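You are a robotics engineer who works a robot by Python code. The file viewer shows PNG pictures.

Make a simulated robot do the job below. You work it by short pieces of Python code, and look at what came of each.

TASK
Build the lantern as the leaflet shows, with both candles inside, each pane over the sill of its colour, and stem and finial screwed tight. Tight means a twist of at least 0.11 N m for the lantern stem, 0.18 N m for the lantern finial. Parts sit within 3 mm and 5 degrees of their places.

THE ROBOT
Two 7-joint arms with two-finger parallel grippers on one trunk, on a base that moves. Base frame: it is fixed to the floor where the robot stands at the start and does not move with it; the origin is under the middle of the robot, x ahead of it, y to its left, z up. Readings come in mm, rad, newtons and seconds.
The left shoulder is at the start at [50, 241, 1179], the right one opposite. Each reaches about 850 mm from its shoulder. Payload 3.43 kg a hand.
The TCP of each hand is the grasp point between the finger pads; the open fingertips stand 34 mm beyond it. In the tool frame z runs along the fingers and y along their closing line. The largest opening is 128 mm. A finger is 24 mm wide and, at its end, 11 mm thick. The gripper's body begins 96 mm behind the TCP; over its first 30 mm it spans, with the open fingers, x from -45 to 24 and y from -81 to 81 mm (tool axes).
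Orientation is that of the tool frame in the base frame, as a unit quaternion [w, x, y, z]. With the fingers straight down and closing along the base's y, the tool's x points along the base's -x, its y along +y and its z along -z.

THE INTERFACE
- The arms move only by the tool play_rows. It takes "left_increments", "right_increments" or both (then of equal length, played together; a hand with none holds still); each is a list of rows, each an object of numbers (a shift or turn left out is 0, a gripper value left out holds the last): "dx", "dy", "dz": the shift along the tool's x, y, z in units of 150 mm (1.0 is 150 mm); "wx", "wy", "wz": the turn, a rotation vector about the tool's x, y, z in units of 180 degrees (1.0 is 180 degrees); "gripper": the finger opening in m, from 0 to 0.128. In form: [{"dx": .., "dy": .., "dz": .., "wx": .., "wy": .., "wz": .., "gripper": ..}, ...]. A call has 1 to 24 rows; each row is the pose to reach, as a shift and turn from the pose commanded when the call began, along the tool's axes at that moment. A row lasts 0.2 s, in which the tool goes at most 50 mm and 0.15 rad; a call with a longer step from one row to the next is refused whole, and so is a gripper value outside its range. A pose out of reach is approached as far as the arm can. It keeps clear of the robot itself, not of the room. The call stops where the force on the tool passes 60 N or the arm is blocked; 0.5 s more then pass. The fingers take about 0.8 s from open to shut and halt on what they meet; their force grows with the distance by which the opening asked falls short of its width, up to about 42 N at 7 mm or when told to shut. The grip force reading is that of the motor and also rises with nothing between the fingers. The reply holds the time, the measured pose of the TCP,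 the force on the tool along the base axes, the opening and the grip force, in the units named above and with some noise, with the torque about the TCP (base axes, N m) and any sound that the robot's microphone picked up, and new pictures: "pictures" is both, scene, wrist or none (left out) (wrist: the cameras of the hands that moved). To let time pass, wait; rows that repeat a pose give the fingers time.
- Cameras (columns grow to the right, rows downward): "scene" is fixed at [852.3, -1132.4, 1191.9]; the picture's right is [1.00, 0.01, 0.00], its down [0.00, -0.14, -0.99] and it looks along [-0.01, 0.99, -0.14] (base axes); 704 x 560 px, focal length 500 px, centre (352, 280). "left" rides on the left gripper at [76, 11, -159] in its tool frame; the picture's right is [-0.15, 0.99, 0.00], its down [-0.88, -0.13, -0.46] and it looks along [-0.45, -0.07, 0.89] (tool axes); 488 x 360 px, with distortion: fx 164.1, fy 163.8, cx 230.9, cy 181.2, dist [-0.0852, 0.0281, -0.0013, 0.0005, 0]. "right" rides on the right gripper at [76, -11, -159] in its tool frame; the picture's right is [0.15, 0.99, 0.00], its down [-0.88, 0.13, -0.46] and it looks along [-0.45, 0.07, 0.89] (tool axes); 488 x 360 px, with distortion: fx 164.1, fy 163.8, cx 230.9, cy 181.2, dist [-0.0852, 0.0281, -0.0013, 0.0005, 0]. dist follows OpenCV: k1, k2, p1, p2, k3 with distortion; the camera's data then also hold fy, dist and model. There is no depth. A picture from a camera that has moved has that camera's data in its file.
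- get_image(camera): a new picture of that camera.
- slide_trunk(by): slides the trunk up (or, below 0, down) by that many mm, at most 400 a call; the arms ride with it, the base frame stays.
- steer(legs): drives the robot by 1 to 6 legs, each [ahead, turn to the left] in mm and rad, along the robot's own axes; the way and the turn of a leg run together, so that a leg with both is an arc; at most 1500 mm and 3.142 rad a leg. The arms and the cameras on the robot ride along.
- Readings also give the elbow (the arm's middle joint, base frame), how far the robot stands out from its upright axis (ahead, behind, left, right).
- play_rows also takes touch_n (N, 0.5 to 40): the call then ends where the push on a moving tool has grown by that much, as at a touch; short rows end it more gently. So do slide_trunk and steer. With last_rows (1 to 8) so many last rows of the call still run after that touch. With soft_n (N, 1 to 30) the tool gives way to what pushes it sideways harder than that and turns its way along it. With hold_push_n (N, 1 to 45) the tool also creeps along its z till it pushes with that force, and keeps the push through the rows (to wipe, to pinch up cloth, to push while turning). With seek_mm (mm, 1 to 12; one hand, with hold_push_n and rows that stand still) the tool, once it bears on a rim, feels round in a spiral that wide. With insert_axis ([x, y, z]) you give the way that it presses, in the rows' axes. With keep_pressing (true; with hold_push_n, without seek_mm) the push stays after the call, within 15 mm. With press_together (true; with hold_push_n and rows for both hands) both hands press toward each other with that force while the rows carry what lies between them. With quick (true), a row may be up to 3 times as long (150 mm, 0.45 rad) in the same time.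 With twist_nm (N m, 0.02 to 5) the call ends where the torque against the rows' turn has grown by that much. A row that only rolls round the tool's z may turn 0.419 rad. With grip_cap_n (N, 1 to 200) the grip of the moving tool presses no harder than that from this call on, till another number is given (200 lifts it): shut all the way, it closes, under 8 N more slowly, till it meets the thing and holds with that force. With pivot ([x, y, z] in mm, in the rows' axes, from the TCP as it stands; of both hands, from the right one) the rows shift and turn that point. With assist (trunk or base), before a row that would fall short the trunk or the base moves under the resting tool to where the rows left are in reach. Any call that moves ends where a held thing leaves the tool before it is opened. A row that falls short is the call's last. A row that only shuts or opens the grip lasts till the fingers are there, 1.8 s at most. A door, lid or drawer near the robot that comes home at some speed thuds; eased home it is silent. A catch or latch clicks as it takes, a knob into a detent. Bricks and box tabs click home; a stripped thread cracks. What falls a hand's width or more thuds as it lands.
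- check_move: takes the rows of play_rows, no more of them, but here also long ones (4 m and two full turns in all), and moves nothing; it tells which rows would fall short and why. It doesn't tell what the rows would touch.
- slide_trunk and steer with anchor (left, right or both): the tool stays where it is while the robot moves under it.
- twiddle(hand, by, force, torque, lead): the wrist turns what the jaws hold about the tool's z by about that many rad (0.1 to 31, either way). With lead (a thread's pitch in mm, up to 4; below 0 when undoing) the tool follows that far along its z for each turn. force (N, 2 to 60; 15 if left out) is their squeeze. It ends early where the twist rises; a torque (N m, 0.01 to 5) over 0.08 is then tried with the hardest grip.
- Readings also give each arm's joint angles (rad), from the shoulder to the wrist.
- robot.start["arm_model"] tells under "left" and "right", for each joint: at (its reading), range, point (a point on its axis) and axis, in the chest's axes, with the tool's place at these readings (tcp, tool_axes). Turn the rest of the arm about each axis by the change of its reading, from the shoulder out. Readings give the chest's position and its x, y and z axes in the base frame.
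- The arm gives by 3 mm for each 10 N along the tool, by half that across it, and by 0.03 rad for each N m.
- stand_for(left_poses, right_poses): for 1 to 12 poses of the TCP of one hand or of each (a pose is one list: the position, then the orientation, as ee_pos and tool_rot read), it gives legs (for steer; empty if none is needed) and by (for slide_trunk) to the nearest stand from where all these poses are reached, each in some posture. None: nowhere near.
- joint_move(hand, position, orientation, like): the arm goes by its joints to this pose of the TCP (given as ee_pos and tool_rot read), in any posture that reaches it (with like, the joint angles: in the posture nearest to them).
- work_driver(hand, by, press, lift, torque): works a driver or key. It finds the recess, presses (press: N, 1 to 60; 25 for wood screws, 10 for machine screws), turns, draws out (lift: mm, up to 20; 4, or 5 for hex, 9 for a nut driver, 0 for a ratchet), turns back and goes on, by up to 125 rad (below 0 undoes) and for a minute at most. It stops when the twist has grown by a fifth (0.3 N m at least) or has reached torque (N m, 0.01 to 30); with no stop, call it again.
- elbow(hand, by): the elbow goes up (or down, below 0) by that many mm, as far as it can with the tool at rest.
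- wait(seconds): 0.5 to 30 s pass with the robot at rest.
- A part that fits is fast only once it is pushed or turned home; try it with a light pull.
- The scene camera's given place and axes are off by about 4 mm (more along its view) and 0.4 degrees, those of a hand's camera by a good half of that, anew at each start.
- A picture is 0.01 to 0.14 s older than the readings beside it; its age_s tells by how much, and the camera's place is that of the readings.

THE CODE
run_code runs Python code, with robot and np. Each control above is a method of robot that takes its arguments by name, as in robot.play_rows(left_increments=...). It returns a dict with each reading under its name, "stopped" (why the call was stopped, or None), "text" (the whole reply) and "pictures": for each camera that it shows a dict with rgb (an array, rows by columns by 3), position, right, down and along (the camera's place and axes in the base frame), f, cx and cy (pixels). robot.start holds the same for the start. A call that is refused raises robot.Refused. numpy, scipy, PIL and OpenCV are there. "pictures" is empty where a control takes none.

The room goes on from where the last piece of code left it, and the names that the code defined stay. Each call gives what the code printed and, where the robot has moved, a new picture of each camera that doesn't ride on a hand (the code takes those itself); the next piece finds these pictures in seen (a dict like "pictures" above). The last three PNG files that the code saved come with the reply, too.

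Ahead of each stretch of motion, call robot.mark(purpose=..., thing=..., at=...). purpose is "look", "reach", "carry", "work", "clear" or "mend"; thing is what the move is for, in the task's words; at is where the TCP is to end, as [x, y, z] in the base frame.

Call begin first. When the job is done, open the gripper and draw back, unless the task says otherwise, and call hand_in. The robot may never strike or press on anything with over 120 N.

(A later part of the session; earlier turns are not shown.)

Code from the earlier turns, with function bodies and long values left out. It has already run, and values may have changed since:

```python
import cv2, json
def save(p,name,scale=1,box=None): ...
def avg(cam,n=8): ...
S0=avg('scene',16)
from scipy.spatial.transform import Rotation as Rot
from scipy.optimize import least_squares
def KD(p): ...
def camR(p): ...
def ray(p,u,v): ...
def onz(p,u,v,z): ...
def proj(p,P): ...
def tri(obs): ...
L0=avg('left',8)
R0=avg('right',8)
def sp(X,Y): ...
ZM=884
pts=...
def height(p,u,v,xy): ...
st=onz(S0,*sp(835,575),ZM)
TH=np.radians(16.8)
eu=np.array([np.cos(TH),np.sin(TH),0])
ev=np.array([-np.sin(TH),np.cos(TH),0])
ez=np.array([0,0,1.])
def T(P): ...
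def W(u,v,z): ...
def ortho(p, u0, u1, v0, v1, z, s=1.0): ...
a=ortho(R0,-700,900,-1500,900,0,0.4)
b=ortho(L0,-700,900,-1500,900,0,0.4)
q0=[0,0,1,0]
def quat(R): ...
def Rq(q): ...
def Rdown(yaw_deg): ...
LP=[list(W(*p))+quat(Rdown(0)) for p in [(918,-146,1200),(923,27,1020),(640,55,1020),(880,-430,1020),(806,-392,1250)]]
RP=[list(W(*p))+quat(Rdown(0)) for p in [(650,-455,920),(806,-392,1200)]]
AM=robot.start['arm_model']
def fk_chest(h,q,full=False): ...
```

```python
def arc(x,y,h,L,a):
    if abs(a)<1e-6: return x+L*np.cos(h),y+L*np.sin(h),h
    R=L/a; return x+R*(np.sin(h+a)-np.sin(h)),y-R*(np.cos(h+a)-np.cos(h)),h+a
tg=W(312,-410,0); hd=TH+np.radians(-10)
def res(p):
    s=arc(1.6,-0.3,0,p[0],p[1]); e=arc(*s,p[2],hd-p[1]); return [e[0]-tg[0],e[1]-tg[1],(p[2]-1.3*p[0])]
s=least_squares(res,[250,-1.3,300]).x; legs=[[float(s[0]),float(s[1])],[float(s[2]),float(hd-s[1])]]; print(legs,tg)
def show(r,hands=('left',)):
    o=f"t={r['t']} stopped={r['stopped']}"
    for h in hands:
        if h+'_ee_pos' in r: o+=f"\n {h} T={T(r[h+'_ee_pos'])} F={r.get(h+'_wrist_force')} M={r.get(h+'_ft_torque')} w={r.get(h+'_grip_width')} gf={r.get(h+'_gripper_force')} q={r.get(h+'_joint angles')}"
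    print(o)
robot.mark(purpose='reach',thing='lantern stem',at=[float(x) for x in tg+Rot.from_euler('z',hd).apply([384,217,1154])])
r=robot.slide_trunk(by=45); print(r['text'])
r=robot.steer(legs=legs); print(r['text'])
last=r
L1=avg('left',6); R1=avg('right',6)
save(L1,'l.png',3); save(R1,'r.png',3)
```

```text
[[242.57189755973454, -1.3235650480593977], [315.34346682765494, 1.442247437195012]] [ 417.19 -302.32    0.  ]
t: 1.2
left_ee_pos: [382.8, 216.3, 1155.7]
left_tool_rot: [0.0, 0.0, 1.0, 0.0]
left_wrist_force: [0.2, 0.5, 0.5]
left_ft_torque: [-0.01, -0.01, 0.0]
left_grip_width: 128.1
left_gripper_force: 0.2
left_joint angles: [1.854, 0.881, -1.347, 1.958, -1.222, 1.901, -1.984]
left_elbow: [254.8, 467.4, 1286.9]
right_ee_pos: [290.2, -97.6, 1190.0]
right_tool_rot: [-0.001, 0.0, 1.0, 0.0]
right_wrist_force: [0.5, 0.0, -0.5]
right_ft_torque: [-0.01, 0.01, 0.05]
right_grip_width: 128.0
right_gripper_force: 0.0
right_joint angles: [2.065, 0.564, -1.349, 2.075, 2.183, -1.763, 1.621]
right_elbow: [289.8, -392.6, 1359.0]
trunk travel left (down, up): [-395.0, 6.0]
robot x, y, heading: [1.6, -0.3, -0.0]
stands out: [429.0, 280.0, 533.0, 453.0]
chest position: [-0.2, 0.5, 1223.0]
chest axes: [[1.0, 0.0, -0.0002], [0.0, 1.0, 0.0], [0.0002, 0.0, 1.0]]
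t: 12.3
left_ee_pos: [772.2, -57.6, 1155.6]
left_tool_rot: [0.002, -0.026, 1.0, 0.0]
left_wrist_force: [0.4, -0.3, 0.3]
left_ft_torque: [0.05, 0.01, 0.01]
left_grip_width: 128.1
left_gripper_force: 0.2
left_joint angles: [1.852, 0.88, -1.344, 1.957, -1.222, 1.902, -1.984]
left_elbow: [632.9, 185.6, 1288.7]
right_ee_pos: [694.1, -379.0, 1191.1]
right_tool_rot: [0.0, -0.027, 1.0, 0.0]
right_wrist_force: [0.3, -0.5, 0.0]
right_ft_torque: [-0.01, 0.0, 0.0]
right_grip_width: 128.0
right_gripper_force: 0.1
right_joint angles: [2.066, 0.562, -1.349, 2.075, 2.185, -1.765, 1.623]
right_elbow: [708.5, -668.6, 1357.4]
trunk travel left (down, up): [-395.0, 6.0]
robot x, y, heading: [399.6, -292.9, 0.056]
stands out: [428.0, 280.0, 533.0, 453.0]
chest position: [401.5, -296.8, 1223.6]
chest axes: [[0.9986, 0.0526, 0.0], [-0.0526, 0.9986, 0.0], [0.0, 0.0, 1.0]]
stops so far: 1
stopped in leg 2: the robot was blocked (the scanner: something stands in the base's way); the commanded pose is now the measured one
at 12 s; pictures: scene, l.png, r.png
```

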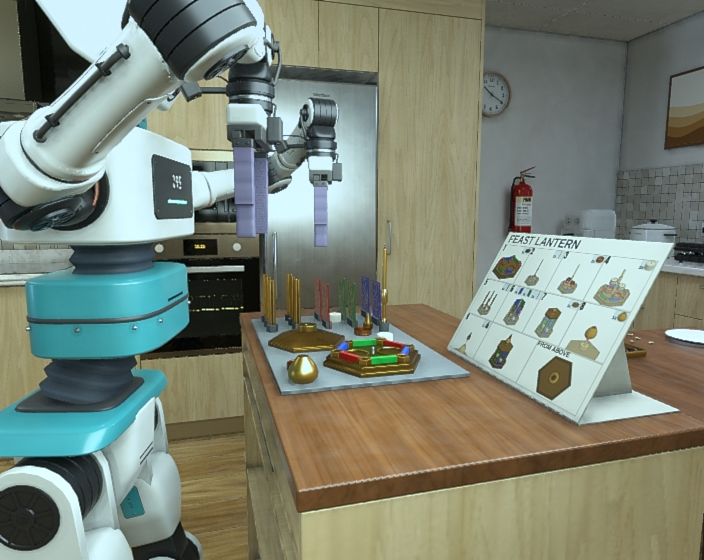

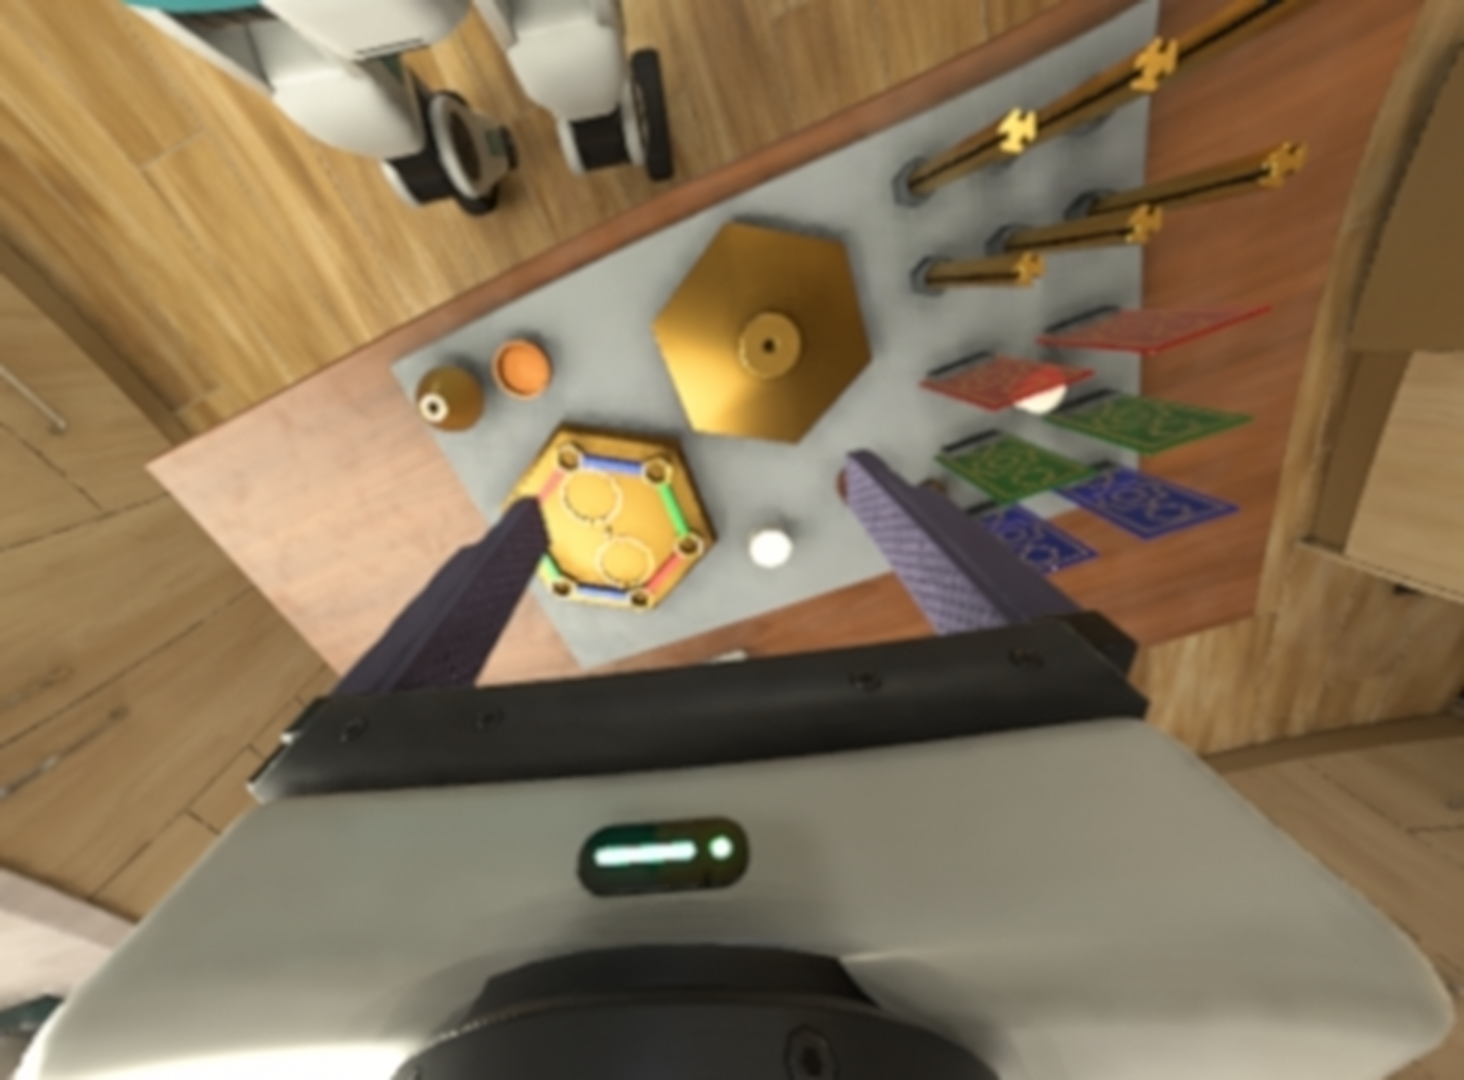

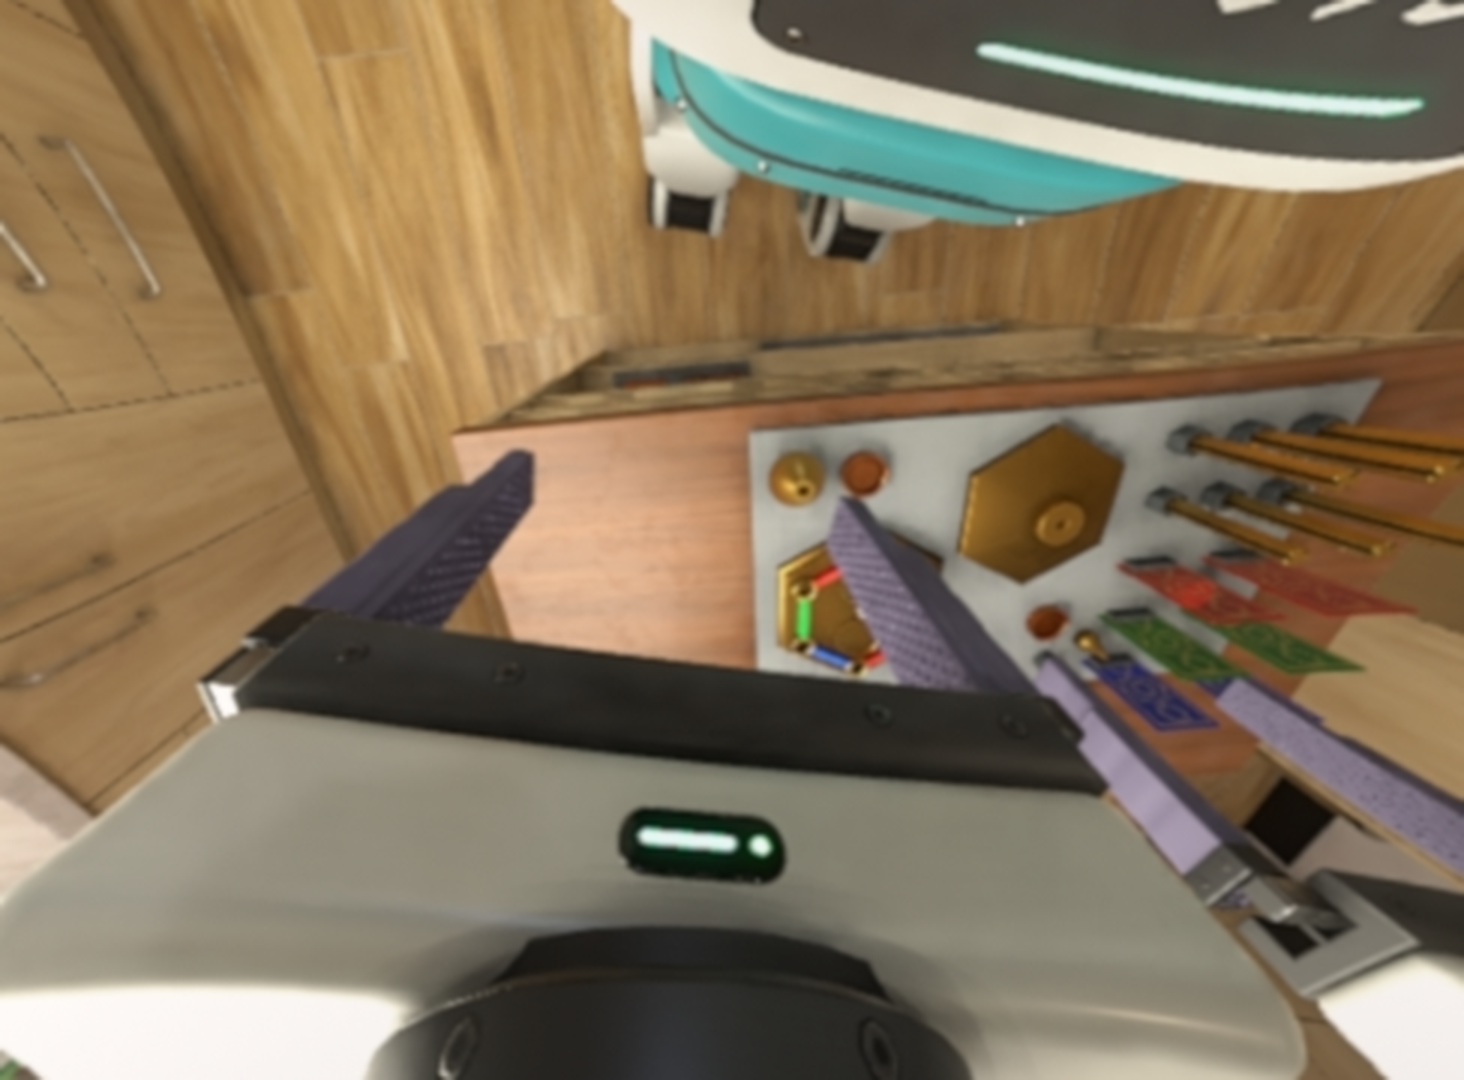

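```python
def grid(im,u0,u1,v0,v1,s,step=50):
    im=im.copy()
    for u in range(int(np.ceil(u0/step))*step,int(u1),step):
        y=int(round((u1-u)*s)); cv2.line(im,(0,y),(12,y),(0,255,255),1); cv2.putText(im,str(u),(14,y+4),0,0.4,(0,255,255),1)
        for v in range(int(np.ceil(v0/step))*step,int(v1),step):
            x=int(round((v1-v)*s)); cv2.drawMarker(im,(x,y),(0,255,255),cv2.MARKER_CROSS,5,1)
    for v in range(int(np.ceil(v0/step))*step,int(v1),step):
        x=int(round((v1-v)*s)); cv2.line(im,(x,0),(x,12),(0,255,255),1); cv2.putText(im,str(v),(x-14,24),0,0.4,(0,255,255),1)
    return im
def og(p,u0,u1,v0,v1,z,s,step=50): return grid(ortho(p,u0,u1,v0,v1,z,s),u0,u1,v0,v1,s,step)
save(og(L1,560,1000,-540,120,884,2.3),'a.png')
save(og(R1,560,1000,-540,120,884,2.3),'b.png')
save(og(L1,610,740,-100,80,1018,8,20),'c.png')
S1=avg('scene',8)
```

```text
at 12 s; pictures: a.png, b.png, c.png
```

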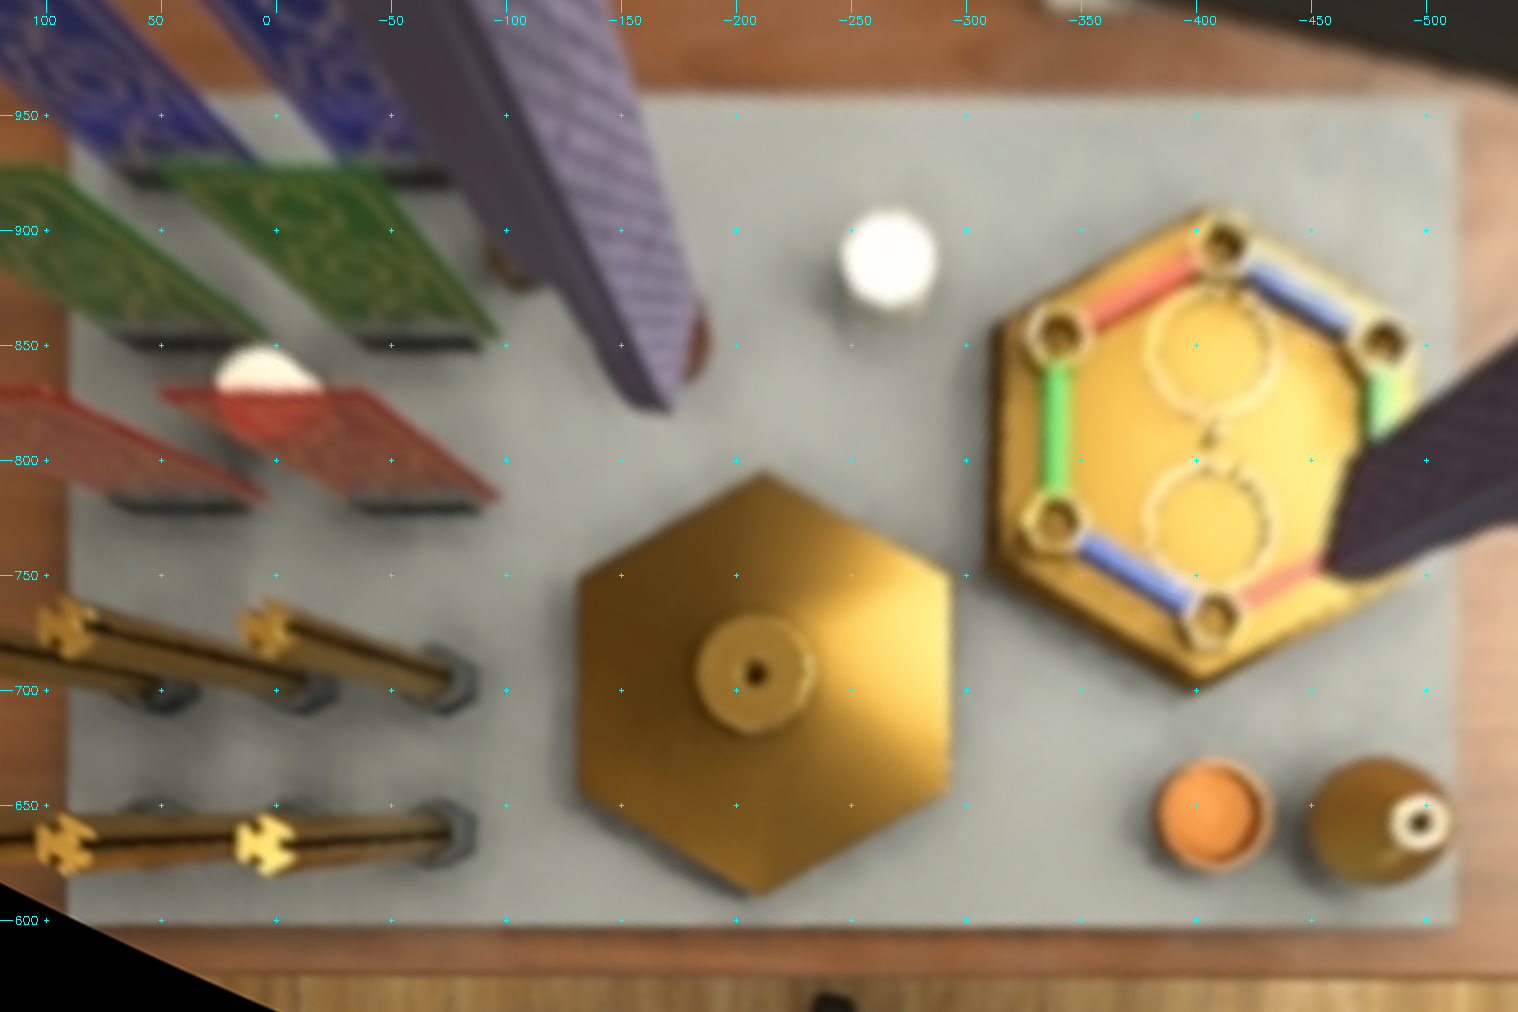

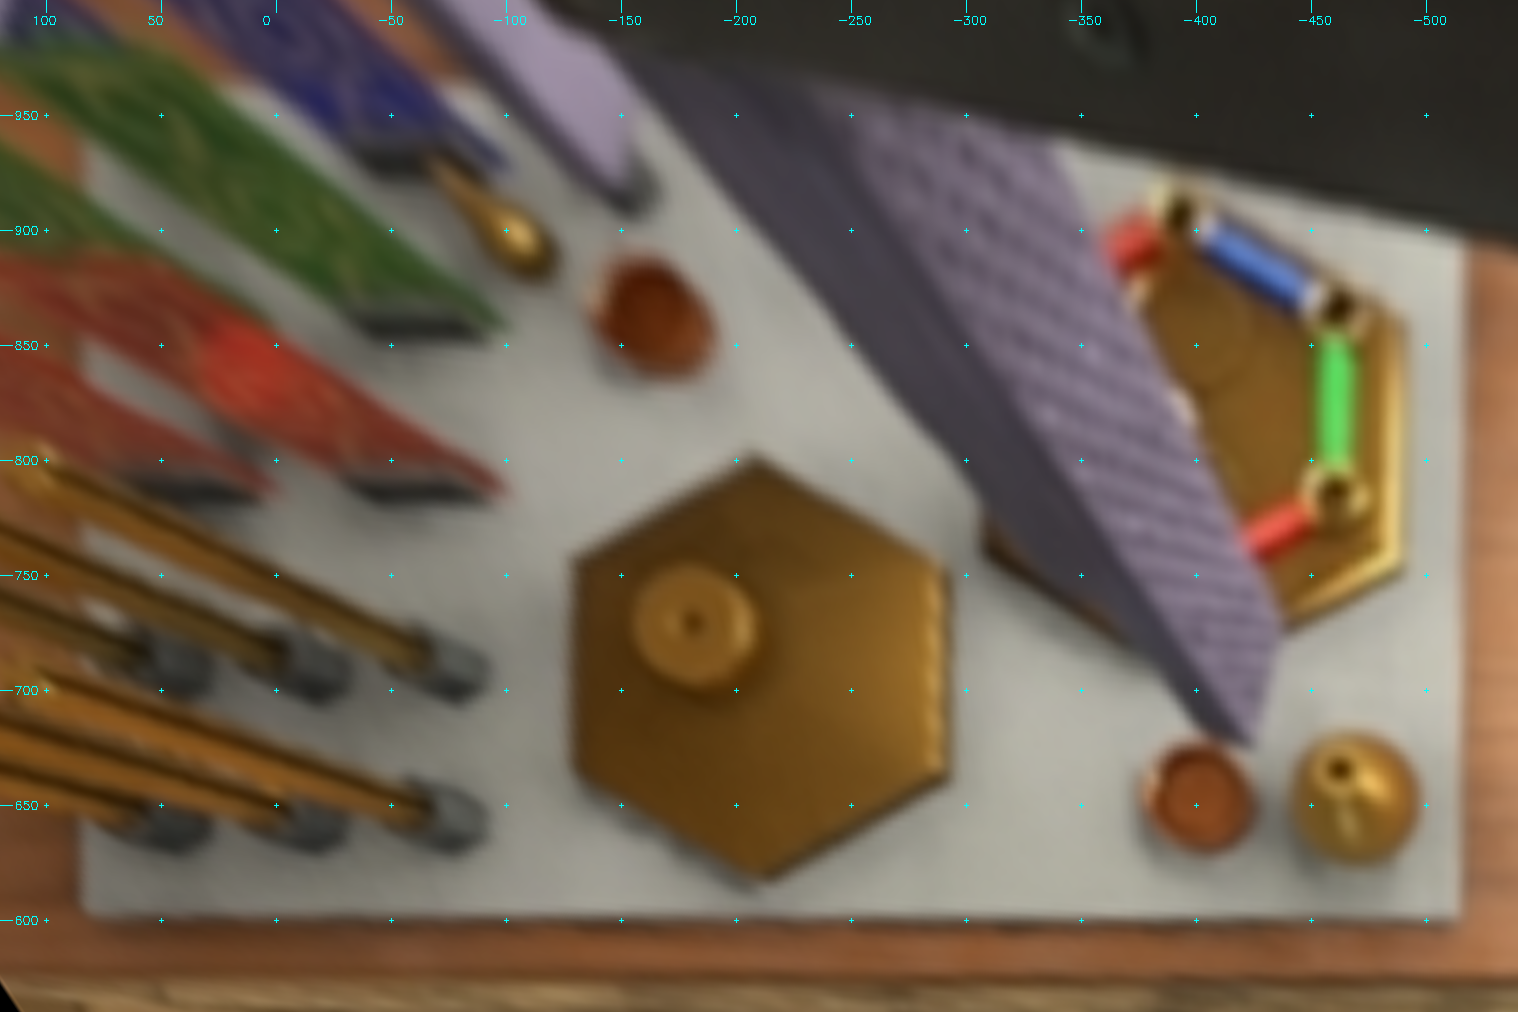

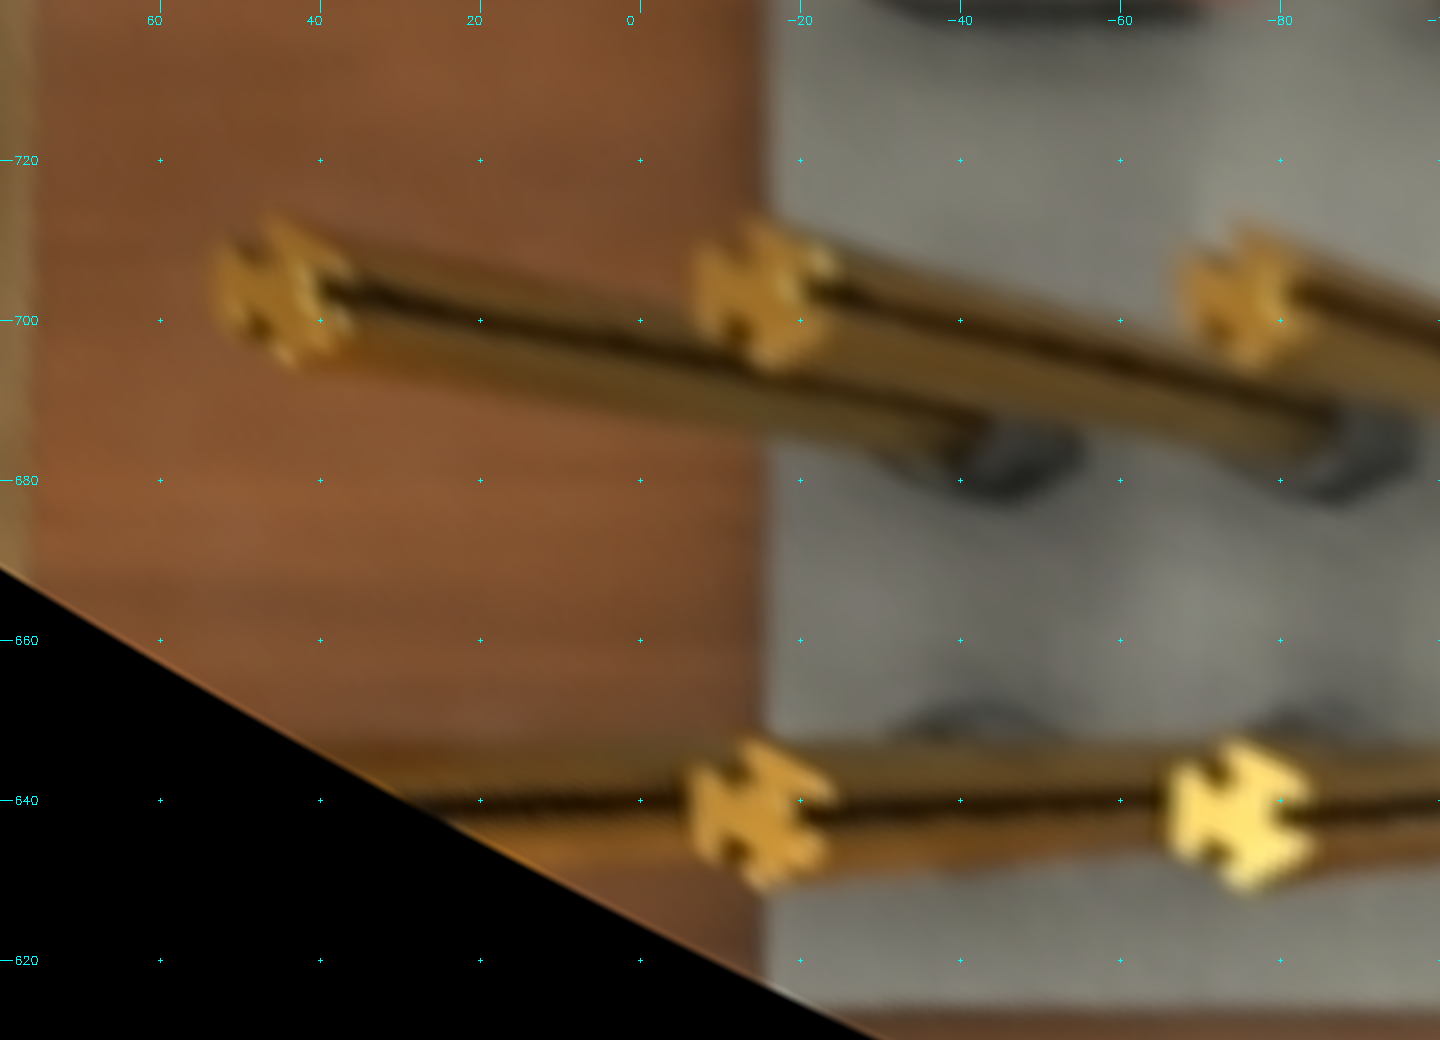

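```python
for i in range(4):
    r=robot.get_image(camera='left'); p=r['pictures']['left']; print(list(r.keys()),p['position'],np.round(p['along'],4).tolist(),np.round(p['right'],4).tolist())
print(robot.check_move(left_increments=[{'dx':0.0}]))
save(og(L1,700,910,-510,-290,914,6,20),'a.png')
save(S1,'b.png',10,(315,325,430,385))
save(S1,'c.png',9,(345,240,410,350))
```

```text
['stopped', 'text', 'taken', 'pictures'] [ 694.9  -52.8 1314.9] [0.4549, -0.0434, -0.8894] [0.0918, 0.9958, -0.0016]
['stopped', 'text', 'taken', 'pictures'] [ 694.9  -52.8 1314.9] [0.4549, -0.0434, -0.8894] [0.0918, 0.9958, -0.0016]
['stopped', 'text', 'taken', 'pictures'] [ 694.9  -52.8 1314.9] [0.4549, -0.0434, -0.8894] [0.0918, 0.9958, -0.0016]
['stopped', 'text', 'taken', 'pictures'] [ 694.9  -52.8 1314.9] [0.4549, -0.0434, -0.8894] [0.0918, 0.9958, -0.0016]
{'stopped': None, 'text': 'every row is in reach', 'every row is in reach': '', 'pictures': {}}
at 12 s; pictures: scene, a.png, b.png, c.png
```

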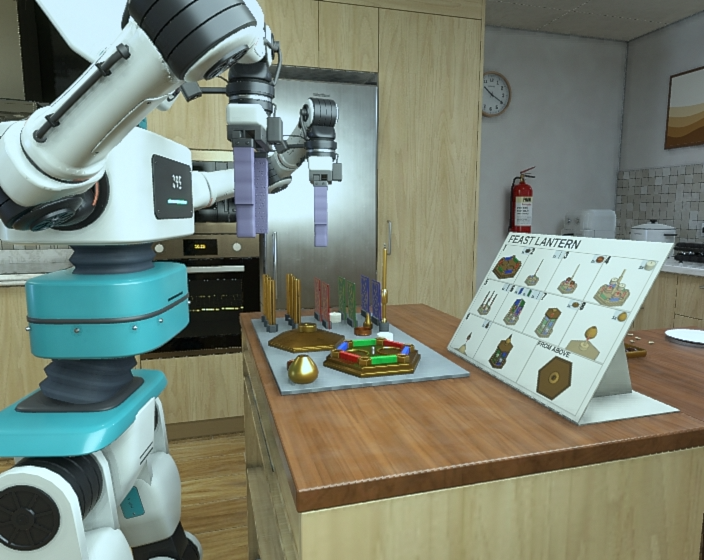

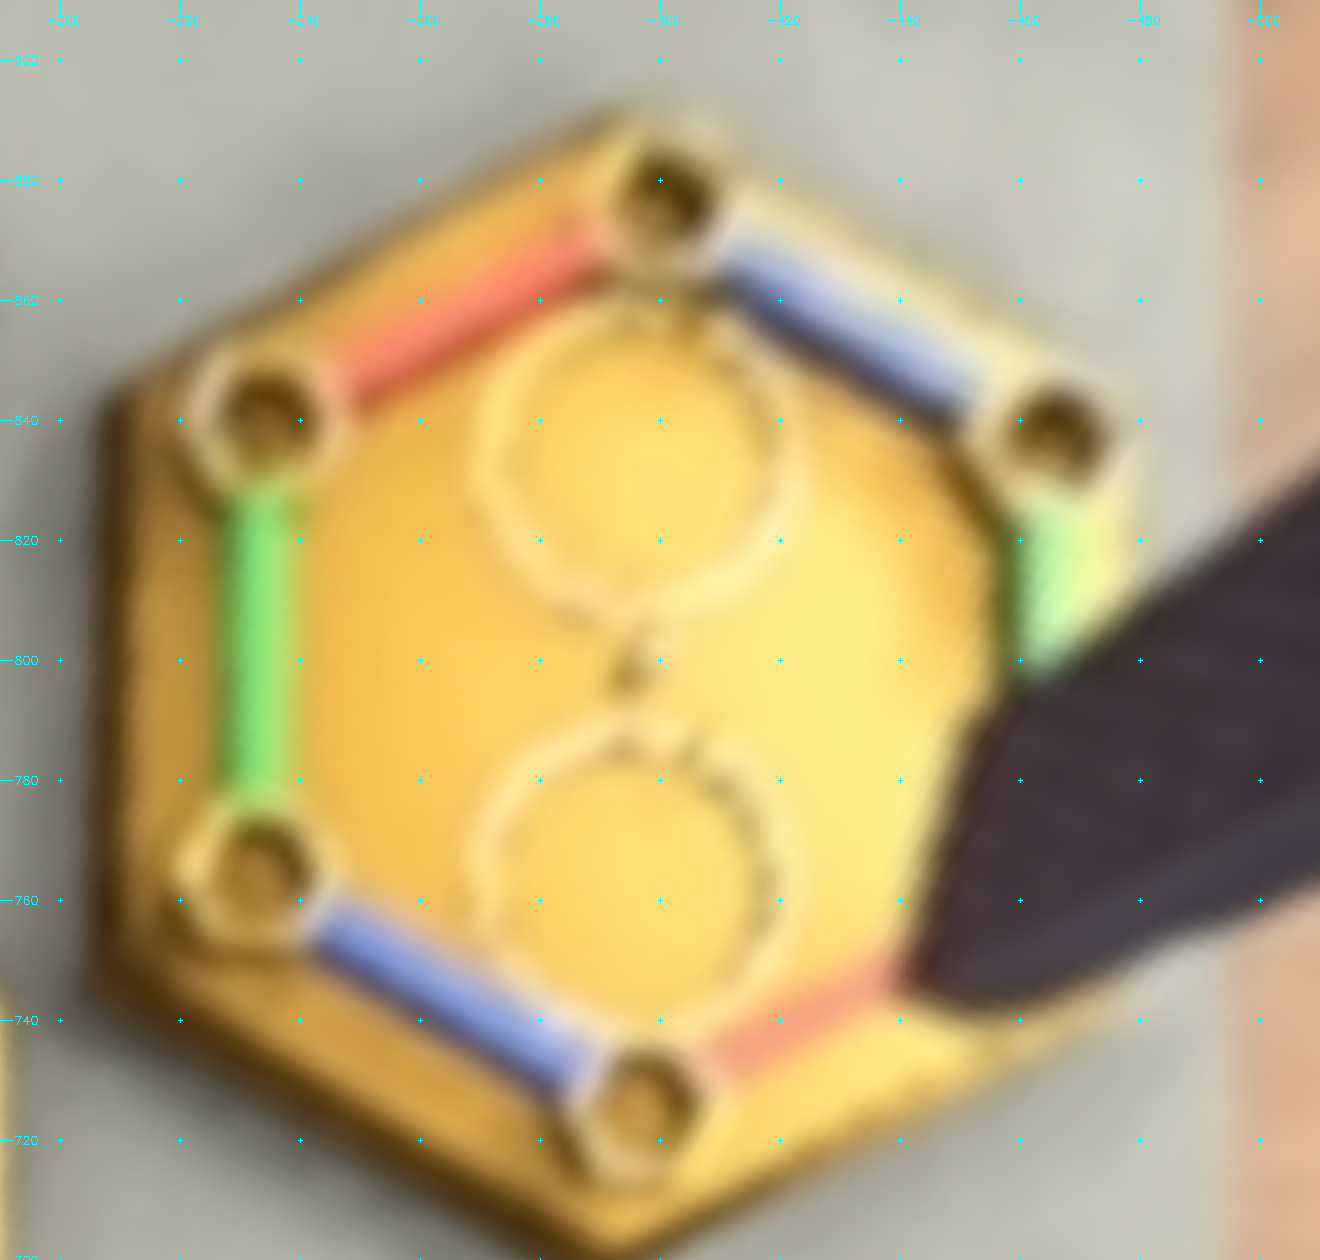

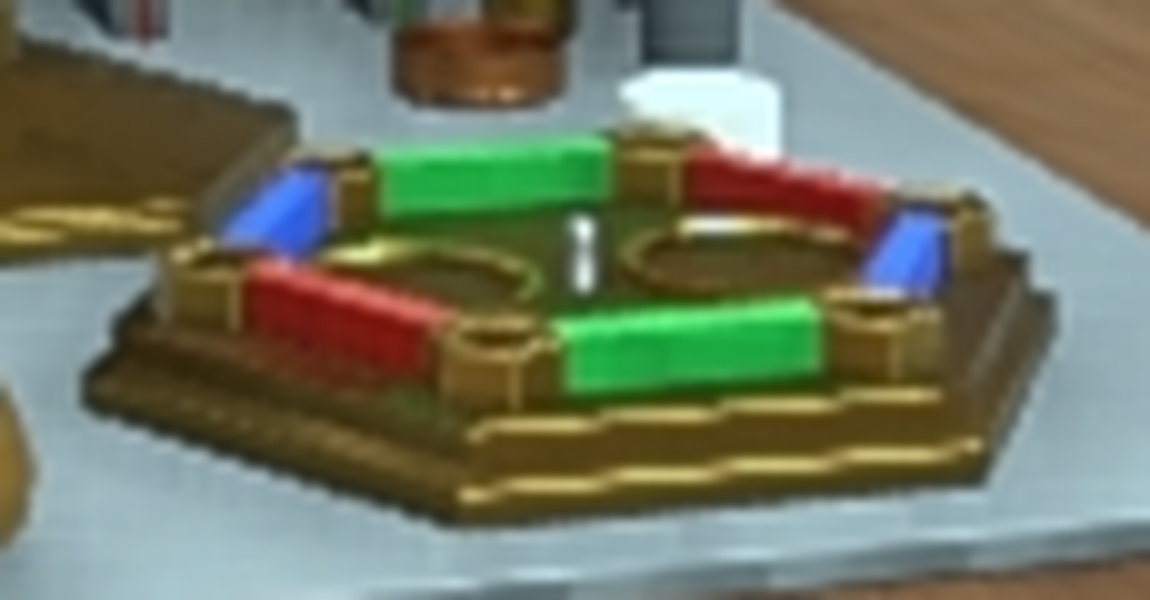

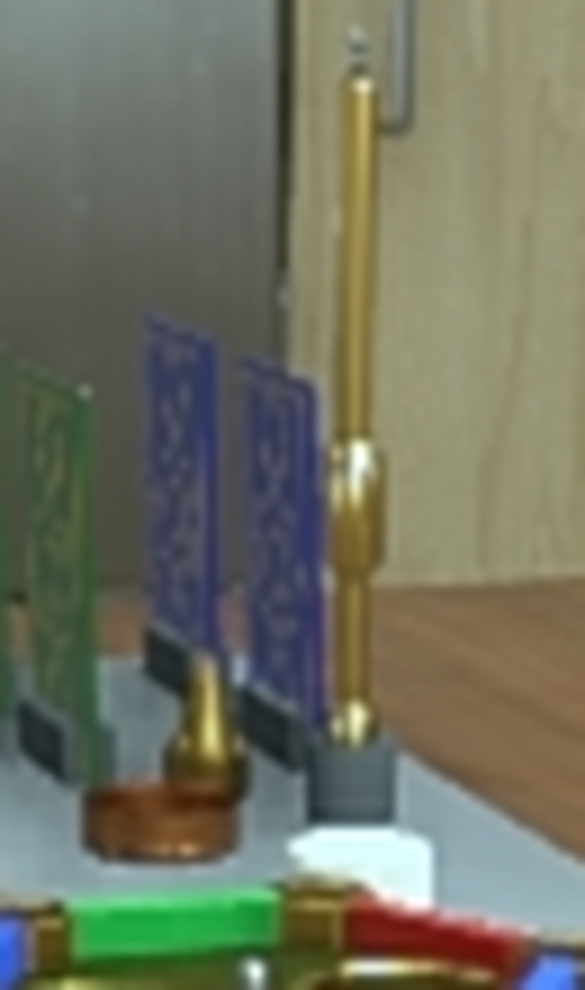

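```python
from scipy.interpolate import CubicSpline, PchipInterpolator
from scipy.spatial.transform import Slerp
LOG=[]; PICS={'L0':L0,'L1':L1,'R0':R0,'R1':R1}
# nominal mounts from the start data
MNT={}
for h,p in (('left',L0),('right',R0)):
    A=np.array(AM[h]['tool_axes']).T; U_,_,V_=np.linalg.svd(A); A=U_@V_
    tcp=np.array(AM[h]['tcp'])+np.array(robot.start['chest position'])
    MNT[h]=[A.T@camR(p),A.T@(p['position']-tcp)]
    print(h,np.round(MNT[h][0].T,4).tolist(),MNT[h][1])
def orth(A): U_,_,V_=np.linalg.svd(A); return U_@V_
def tool_of(p,h='left'):
    R=orth(camR(p))@orth(MNT[h][0]).T; return np.array(p['position'])-R@MNT[h][1],R
def here(h='left'):
    return tool_of(robot.get_image(camera=h)['pictures'][h],h)
def yawtilt(R):
    D=R@Rdown(0).T; z=D[:,2]
    return np.degrees(np.arctan2(D[1,0]@np.ones(1) if False else D[1,0]-D[0,1],D[0,0]+D[1,1])),np.degrees(T(-z)[:2])
def row(P0,R0_,P,R,g=None):
    d=R0_.T@(P-P0)/150; w=Rot.from_matrix(R0_.T@R).as_rotvec()/np.pi
    o=dict(dx=d[0],dy=d[1],dz=d[2],wx=w[0],wy=w[1],wz=w[2]); o={k:float(v) for k,v in o.items()}
    if g is not None: o['gripper']=float(g)/1000
    return o
def plan(P0,R0_,pts,R1_=None,g=None,vmax=42,wmax=0.135,blend=30,rs=(0,1),gs=0.0,nmin=2):
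    # pts: table-frame waypoints; corners are rounded; the turn runs over the share rs of the way
    Q=[P0]+[W(*p) for p in pts]; path=[Q[0]]
    for i in range(1,len(Q)-1):
        a,b,c=Q[i-1],Q[i],Q[i+1]; la,lc=np.linalg.norm(b-a),np.linalg.norm(c-b)
        if la<1e-6 or lc<1e-6: continue
        r_=min(blend,la*(0.9 if i==1 else .5),lc*(0.9 if i==len(Q)-2 else .5)); s_=b+(a-b)/la*r_; e_=b+(c-b)/lc*r_
        for t in np.linspace(0,1,12): path.append((1-t)**2*s_+2*t*(1-t)*b+t*t*e_)
    path.append(Q[-1]); path=np.array(path)
    s=np.r_[0,np.cumsum(np.linalg.norm(np.diff(path,axis=0),axis=1)+1e-9)]; L=s[-1]; s/=L
    if R1_ is None: R1_=R0_
    rv=Rot.from_matrix(R1_@R0_.T).as_rotvec(); ang=np.linalg.norm(rv)
    for n in range(nmin,80):
        t=np.arange(n+1)/n; k=min(0.5,2.5/n)
        f=np.where(t<k,t*t/(2*k),np.where(t>1-k,1-k-(1-t)**2/(2*k),t-k/2))/(1-k)
        fr=np.clip((f-rs[0])/(rs[1]-rs[0]),0,1)
        if np.diff(f).max()*L<=vmax and np.diff(fr).max()*ang<=wmax: break
    out=[]
    for a,b in zip(f[1:],fr[1:]):
        P=np.array([np.interp(a,s,path[:,j]) for j in range(3)]); out.append((P,Rot.from_rotvec(rv*b).as_matrix()@R0_,g if (g is not None and a>=gs) else None))
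    return out
def play(poses,P0,R0_,h='left',check=True,**kw):
    r=None
    while poses:
        ch,poses=poses[:24],poses[24:]
        rows=[row(P0,R0_,*q) for q in ch]
        if check:
            c=robot.check_move(**{h+'_increments':rows})
            if 'every row is in reach' not in c['text']: print('CHECK',c['text']); return None
        r=robot.play_rows(**{h+'_increments':rows},**kw); LOG.append(r)
        if r['stopped']: break
        P0,R0_=ch[-1][:2]
    return r
PAIRS=[]
def rep(r,h='left',full=False):
    if r is None: return
    P,R=here(h); PAIRS.append((h,r[h+'_ee_pos'],r[h+'_tool_rot'],P,R))
    y,t=yawtilt(R); F=T(r[h+'_wrist_force']); M=T(r[h+'_ft_torque'])
    print(f"t={r['t']} stop={r['stopped']} cam-TCP={T(P)} read={T(r[h+'_ee_pos'])} yaw={y:.2f} tilt={t} F={F} M={M} w={r[h+'_grip_width']} gf={r[h+'_gripper_force']} q={r[h+'_joint angles']} chestz={r['chest position'][2]}")
    extra=[l for l in r['text'].split('\n') if not l.startswith(('t:','left_','right_','trunk travel','robot x','stands out','chest','stops so far'))]
    if extra: print('  ',extra)
def go(pts,yaw=None,g=None,h='left',R=None,dry=False,vmax=42,wmax=0.135,blend=30,rs=(0,1),gs=0.0,nmin=2,hold=0,**kw):
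    P0,R0_=here(h)
    if np.ndim(pts[0])==0: pts=[pts]
    R1_=R if R is not None else (Rdown(yaw) if yaw is not None else None)
    ps=plan(P0,R0_,pts,R1_,g,vmax,wmax,blend,rs,gs,nmin); ps+= [ps[-1]]*hold
    if dry:
        print(len(ps),robot.check_move(**{h+'_increments':[row(P0,R0_,*q) for q in ps[:24]]})['text']); return
    r=play(ps,P0,R0_,h,**kw); rep(r,h); return r
def mark(purpose,thing,at): robot.mark(purpose=purpose,thing=thing,at=[round(float(x),1) for x in W(*at)])
P,R=here(); print(T(P),yawtilt(R)); P,R=here('right'); print(T(P),yawtilt(R))
go([(918,-150,1165)],yaw=90,g=44,dry=True)
go([(918,-150,1070)],yaw=90,g=44,dry=True)
go([(803,-399,1165)],yaw=90,g=44,dry=True)
```

```text
left [[-0.1468, 0.9891, 0.0016], [-0.8807, -0.1299, -0.4554], [-0.4503, -0.0683, 0.8902]] [  76.6   10.9 -159.4]
right [[0.1465, 0.9892, 0.0006], [-0.8809, 0.1307, -0.4551], [-0.4502, 0.0661, 0.8904]] [  76.   -10.4 -159. ]
[ 722.12 -280.15 1155.63] (np.float64(-13.626727854859247), array([ 0.09, -0.04]))
[ 555.68 -563.71 1189.93] (np.float64(-13.74762626136275), array([0.02, 0.  ]))
16 every row is in reach
16 every row is in reach
16 every row is in reach
at 12 s; pictures: scene
```

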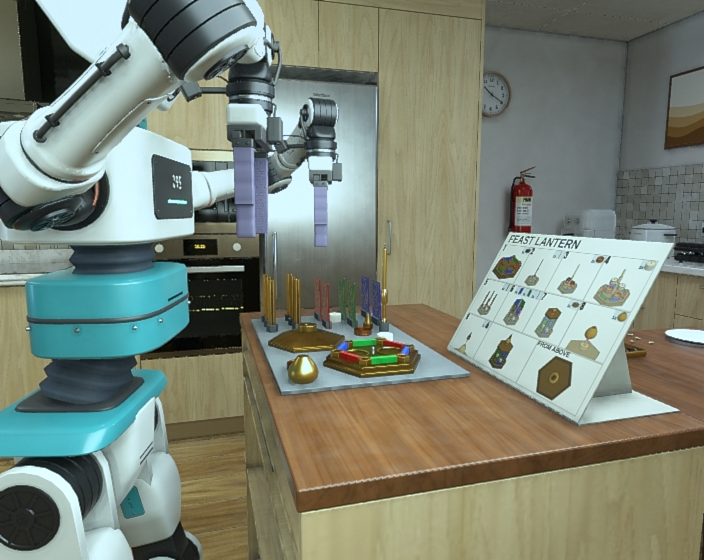

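```python
for h,s_ in (('left',1),('right',-1)):
    a=np.arcsin(0.1467); b=np.arcsin(0.4553)
    rt=np.array([-s_*np.sin(a),np.cos(a),0]); al=np.array([-np.cos(a)*np.sin(b),-s_*np.sin(a)*np.sin(b),np.cos(b)]); dn=np.cross(al,rt)
    MNT[h]=[np.array([rt,dn,al]).T,np.array([76.2,11.2*s_,-159.2])]
mark('reach','lantern stem',(918,-150,1080))
r=go([(825,-212,1160)],yaw=40,g=128)
PICS['L2']=avg('left',6)
r=go([(918,-150,1160)],yaw=90,g=44)
PICS['L3']=avg('left',6); PICS['S3']=avg('scene',6)
save(PICS['L2'],'a.png',3); save(PICS['L3'],'b.png',3)
```

```text
t=14.7 stop=None cam-TCP=[ 827.17 -211.41 1159.49] read=[ 825.52 -211.43 1159.6 ] yaw=39.85 tilt=[-0.34  0.1 ] F=[ 0.75 -0.64 -0.4 ] M=[0.   0.01 0.01] w=128.1 gf=0.0 q=[1.974, 0.922, -1.59, 1.578, -1.314, 1.871, -1.513] chestz=1221.8
   ["left joints allow a turn about the tool's z of: [1.396, -4.538]"]
t=16.9 stop=None cam-TCP=[ 915.93 -149.55 1160.86] read=[ 916.34 -150.06 1160.8 ] yaw=90.21 tilt=[ 0.24 -0.14] F=[-0.81  0.77  0.7 ] M=[0.   0.01 0.02] w=44.2 gf=0.1 q=[1.965, 0.82, -1.674, 1.103, -1.412, 1.854, -1.033] chestz=1225.0
   ["left joints allow a turn about the tool's z of: [1.92, -4.014]"]
at 17 s; pictures: scene, a.png, b.png
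```

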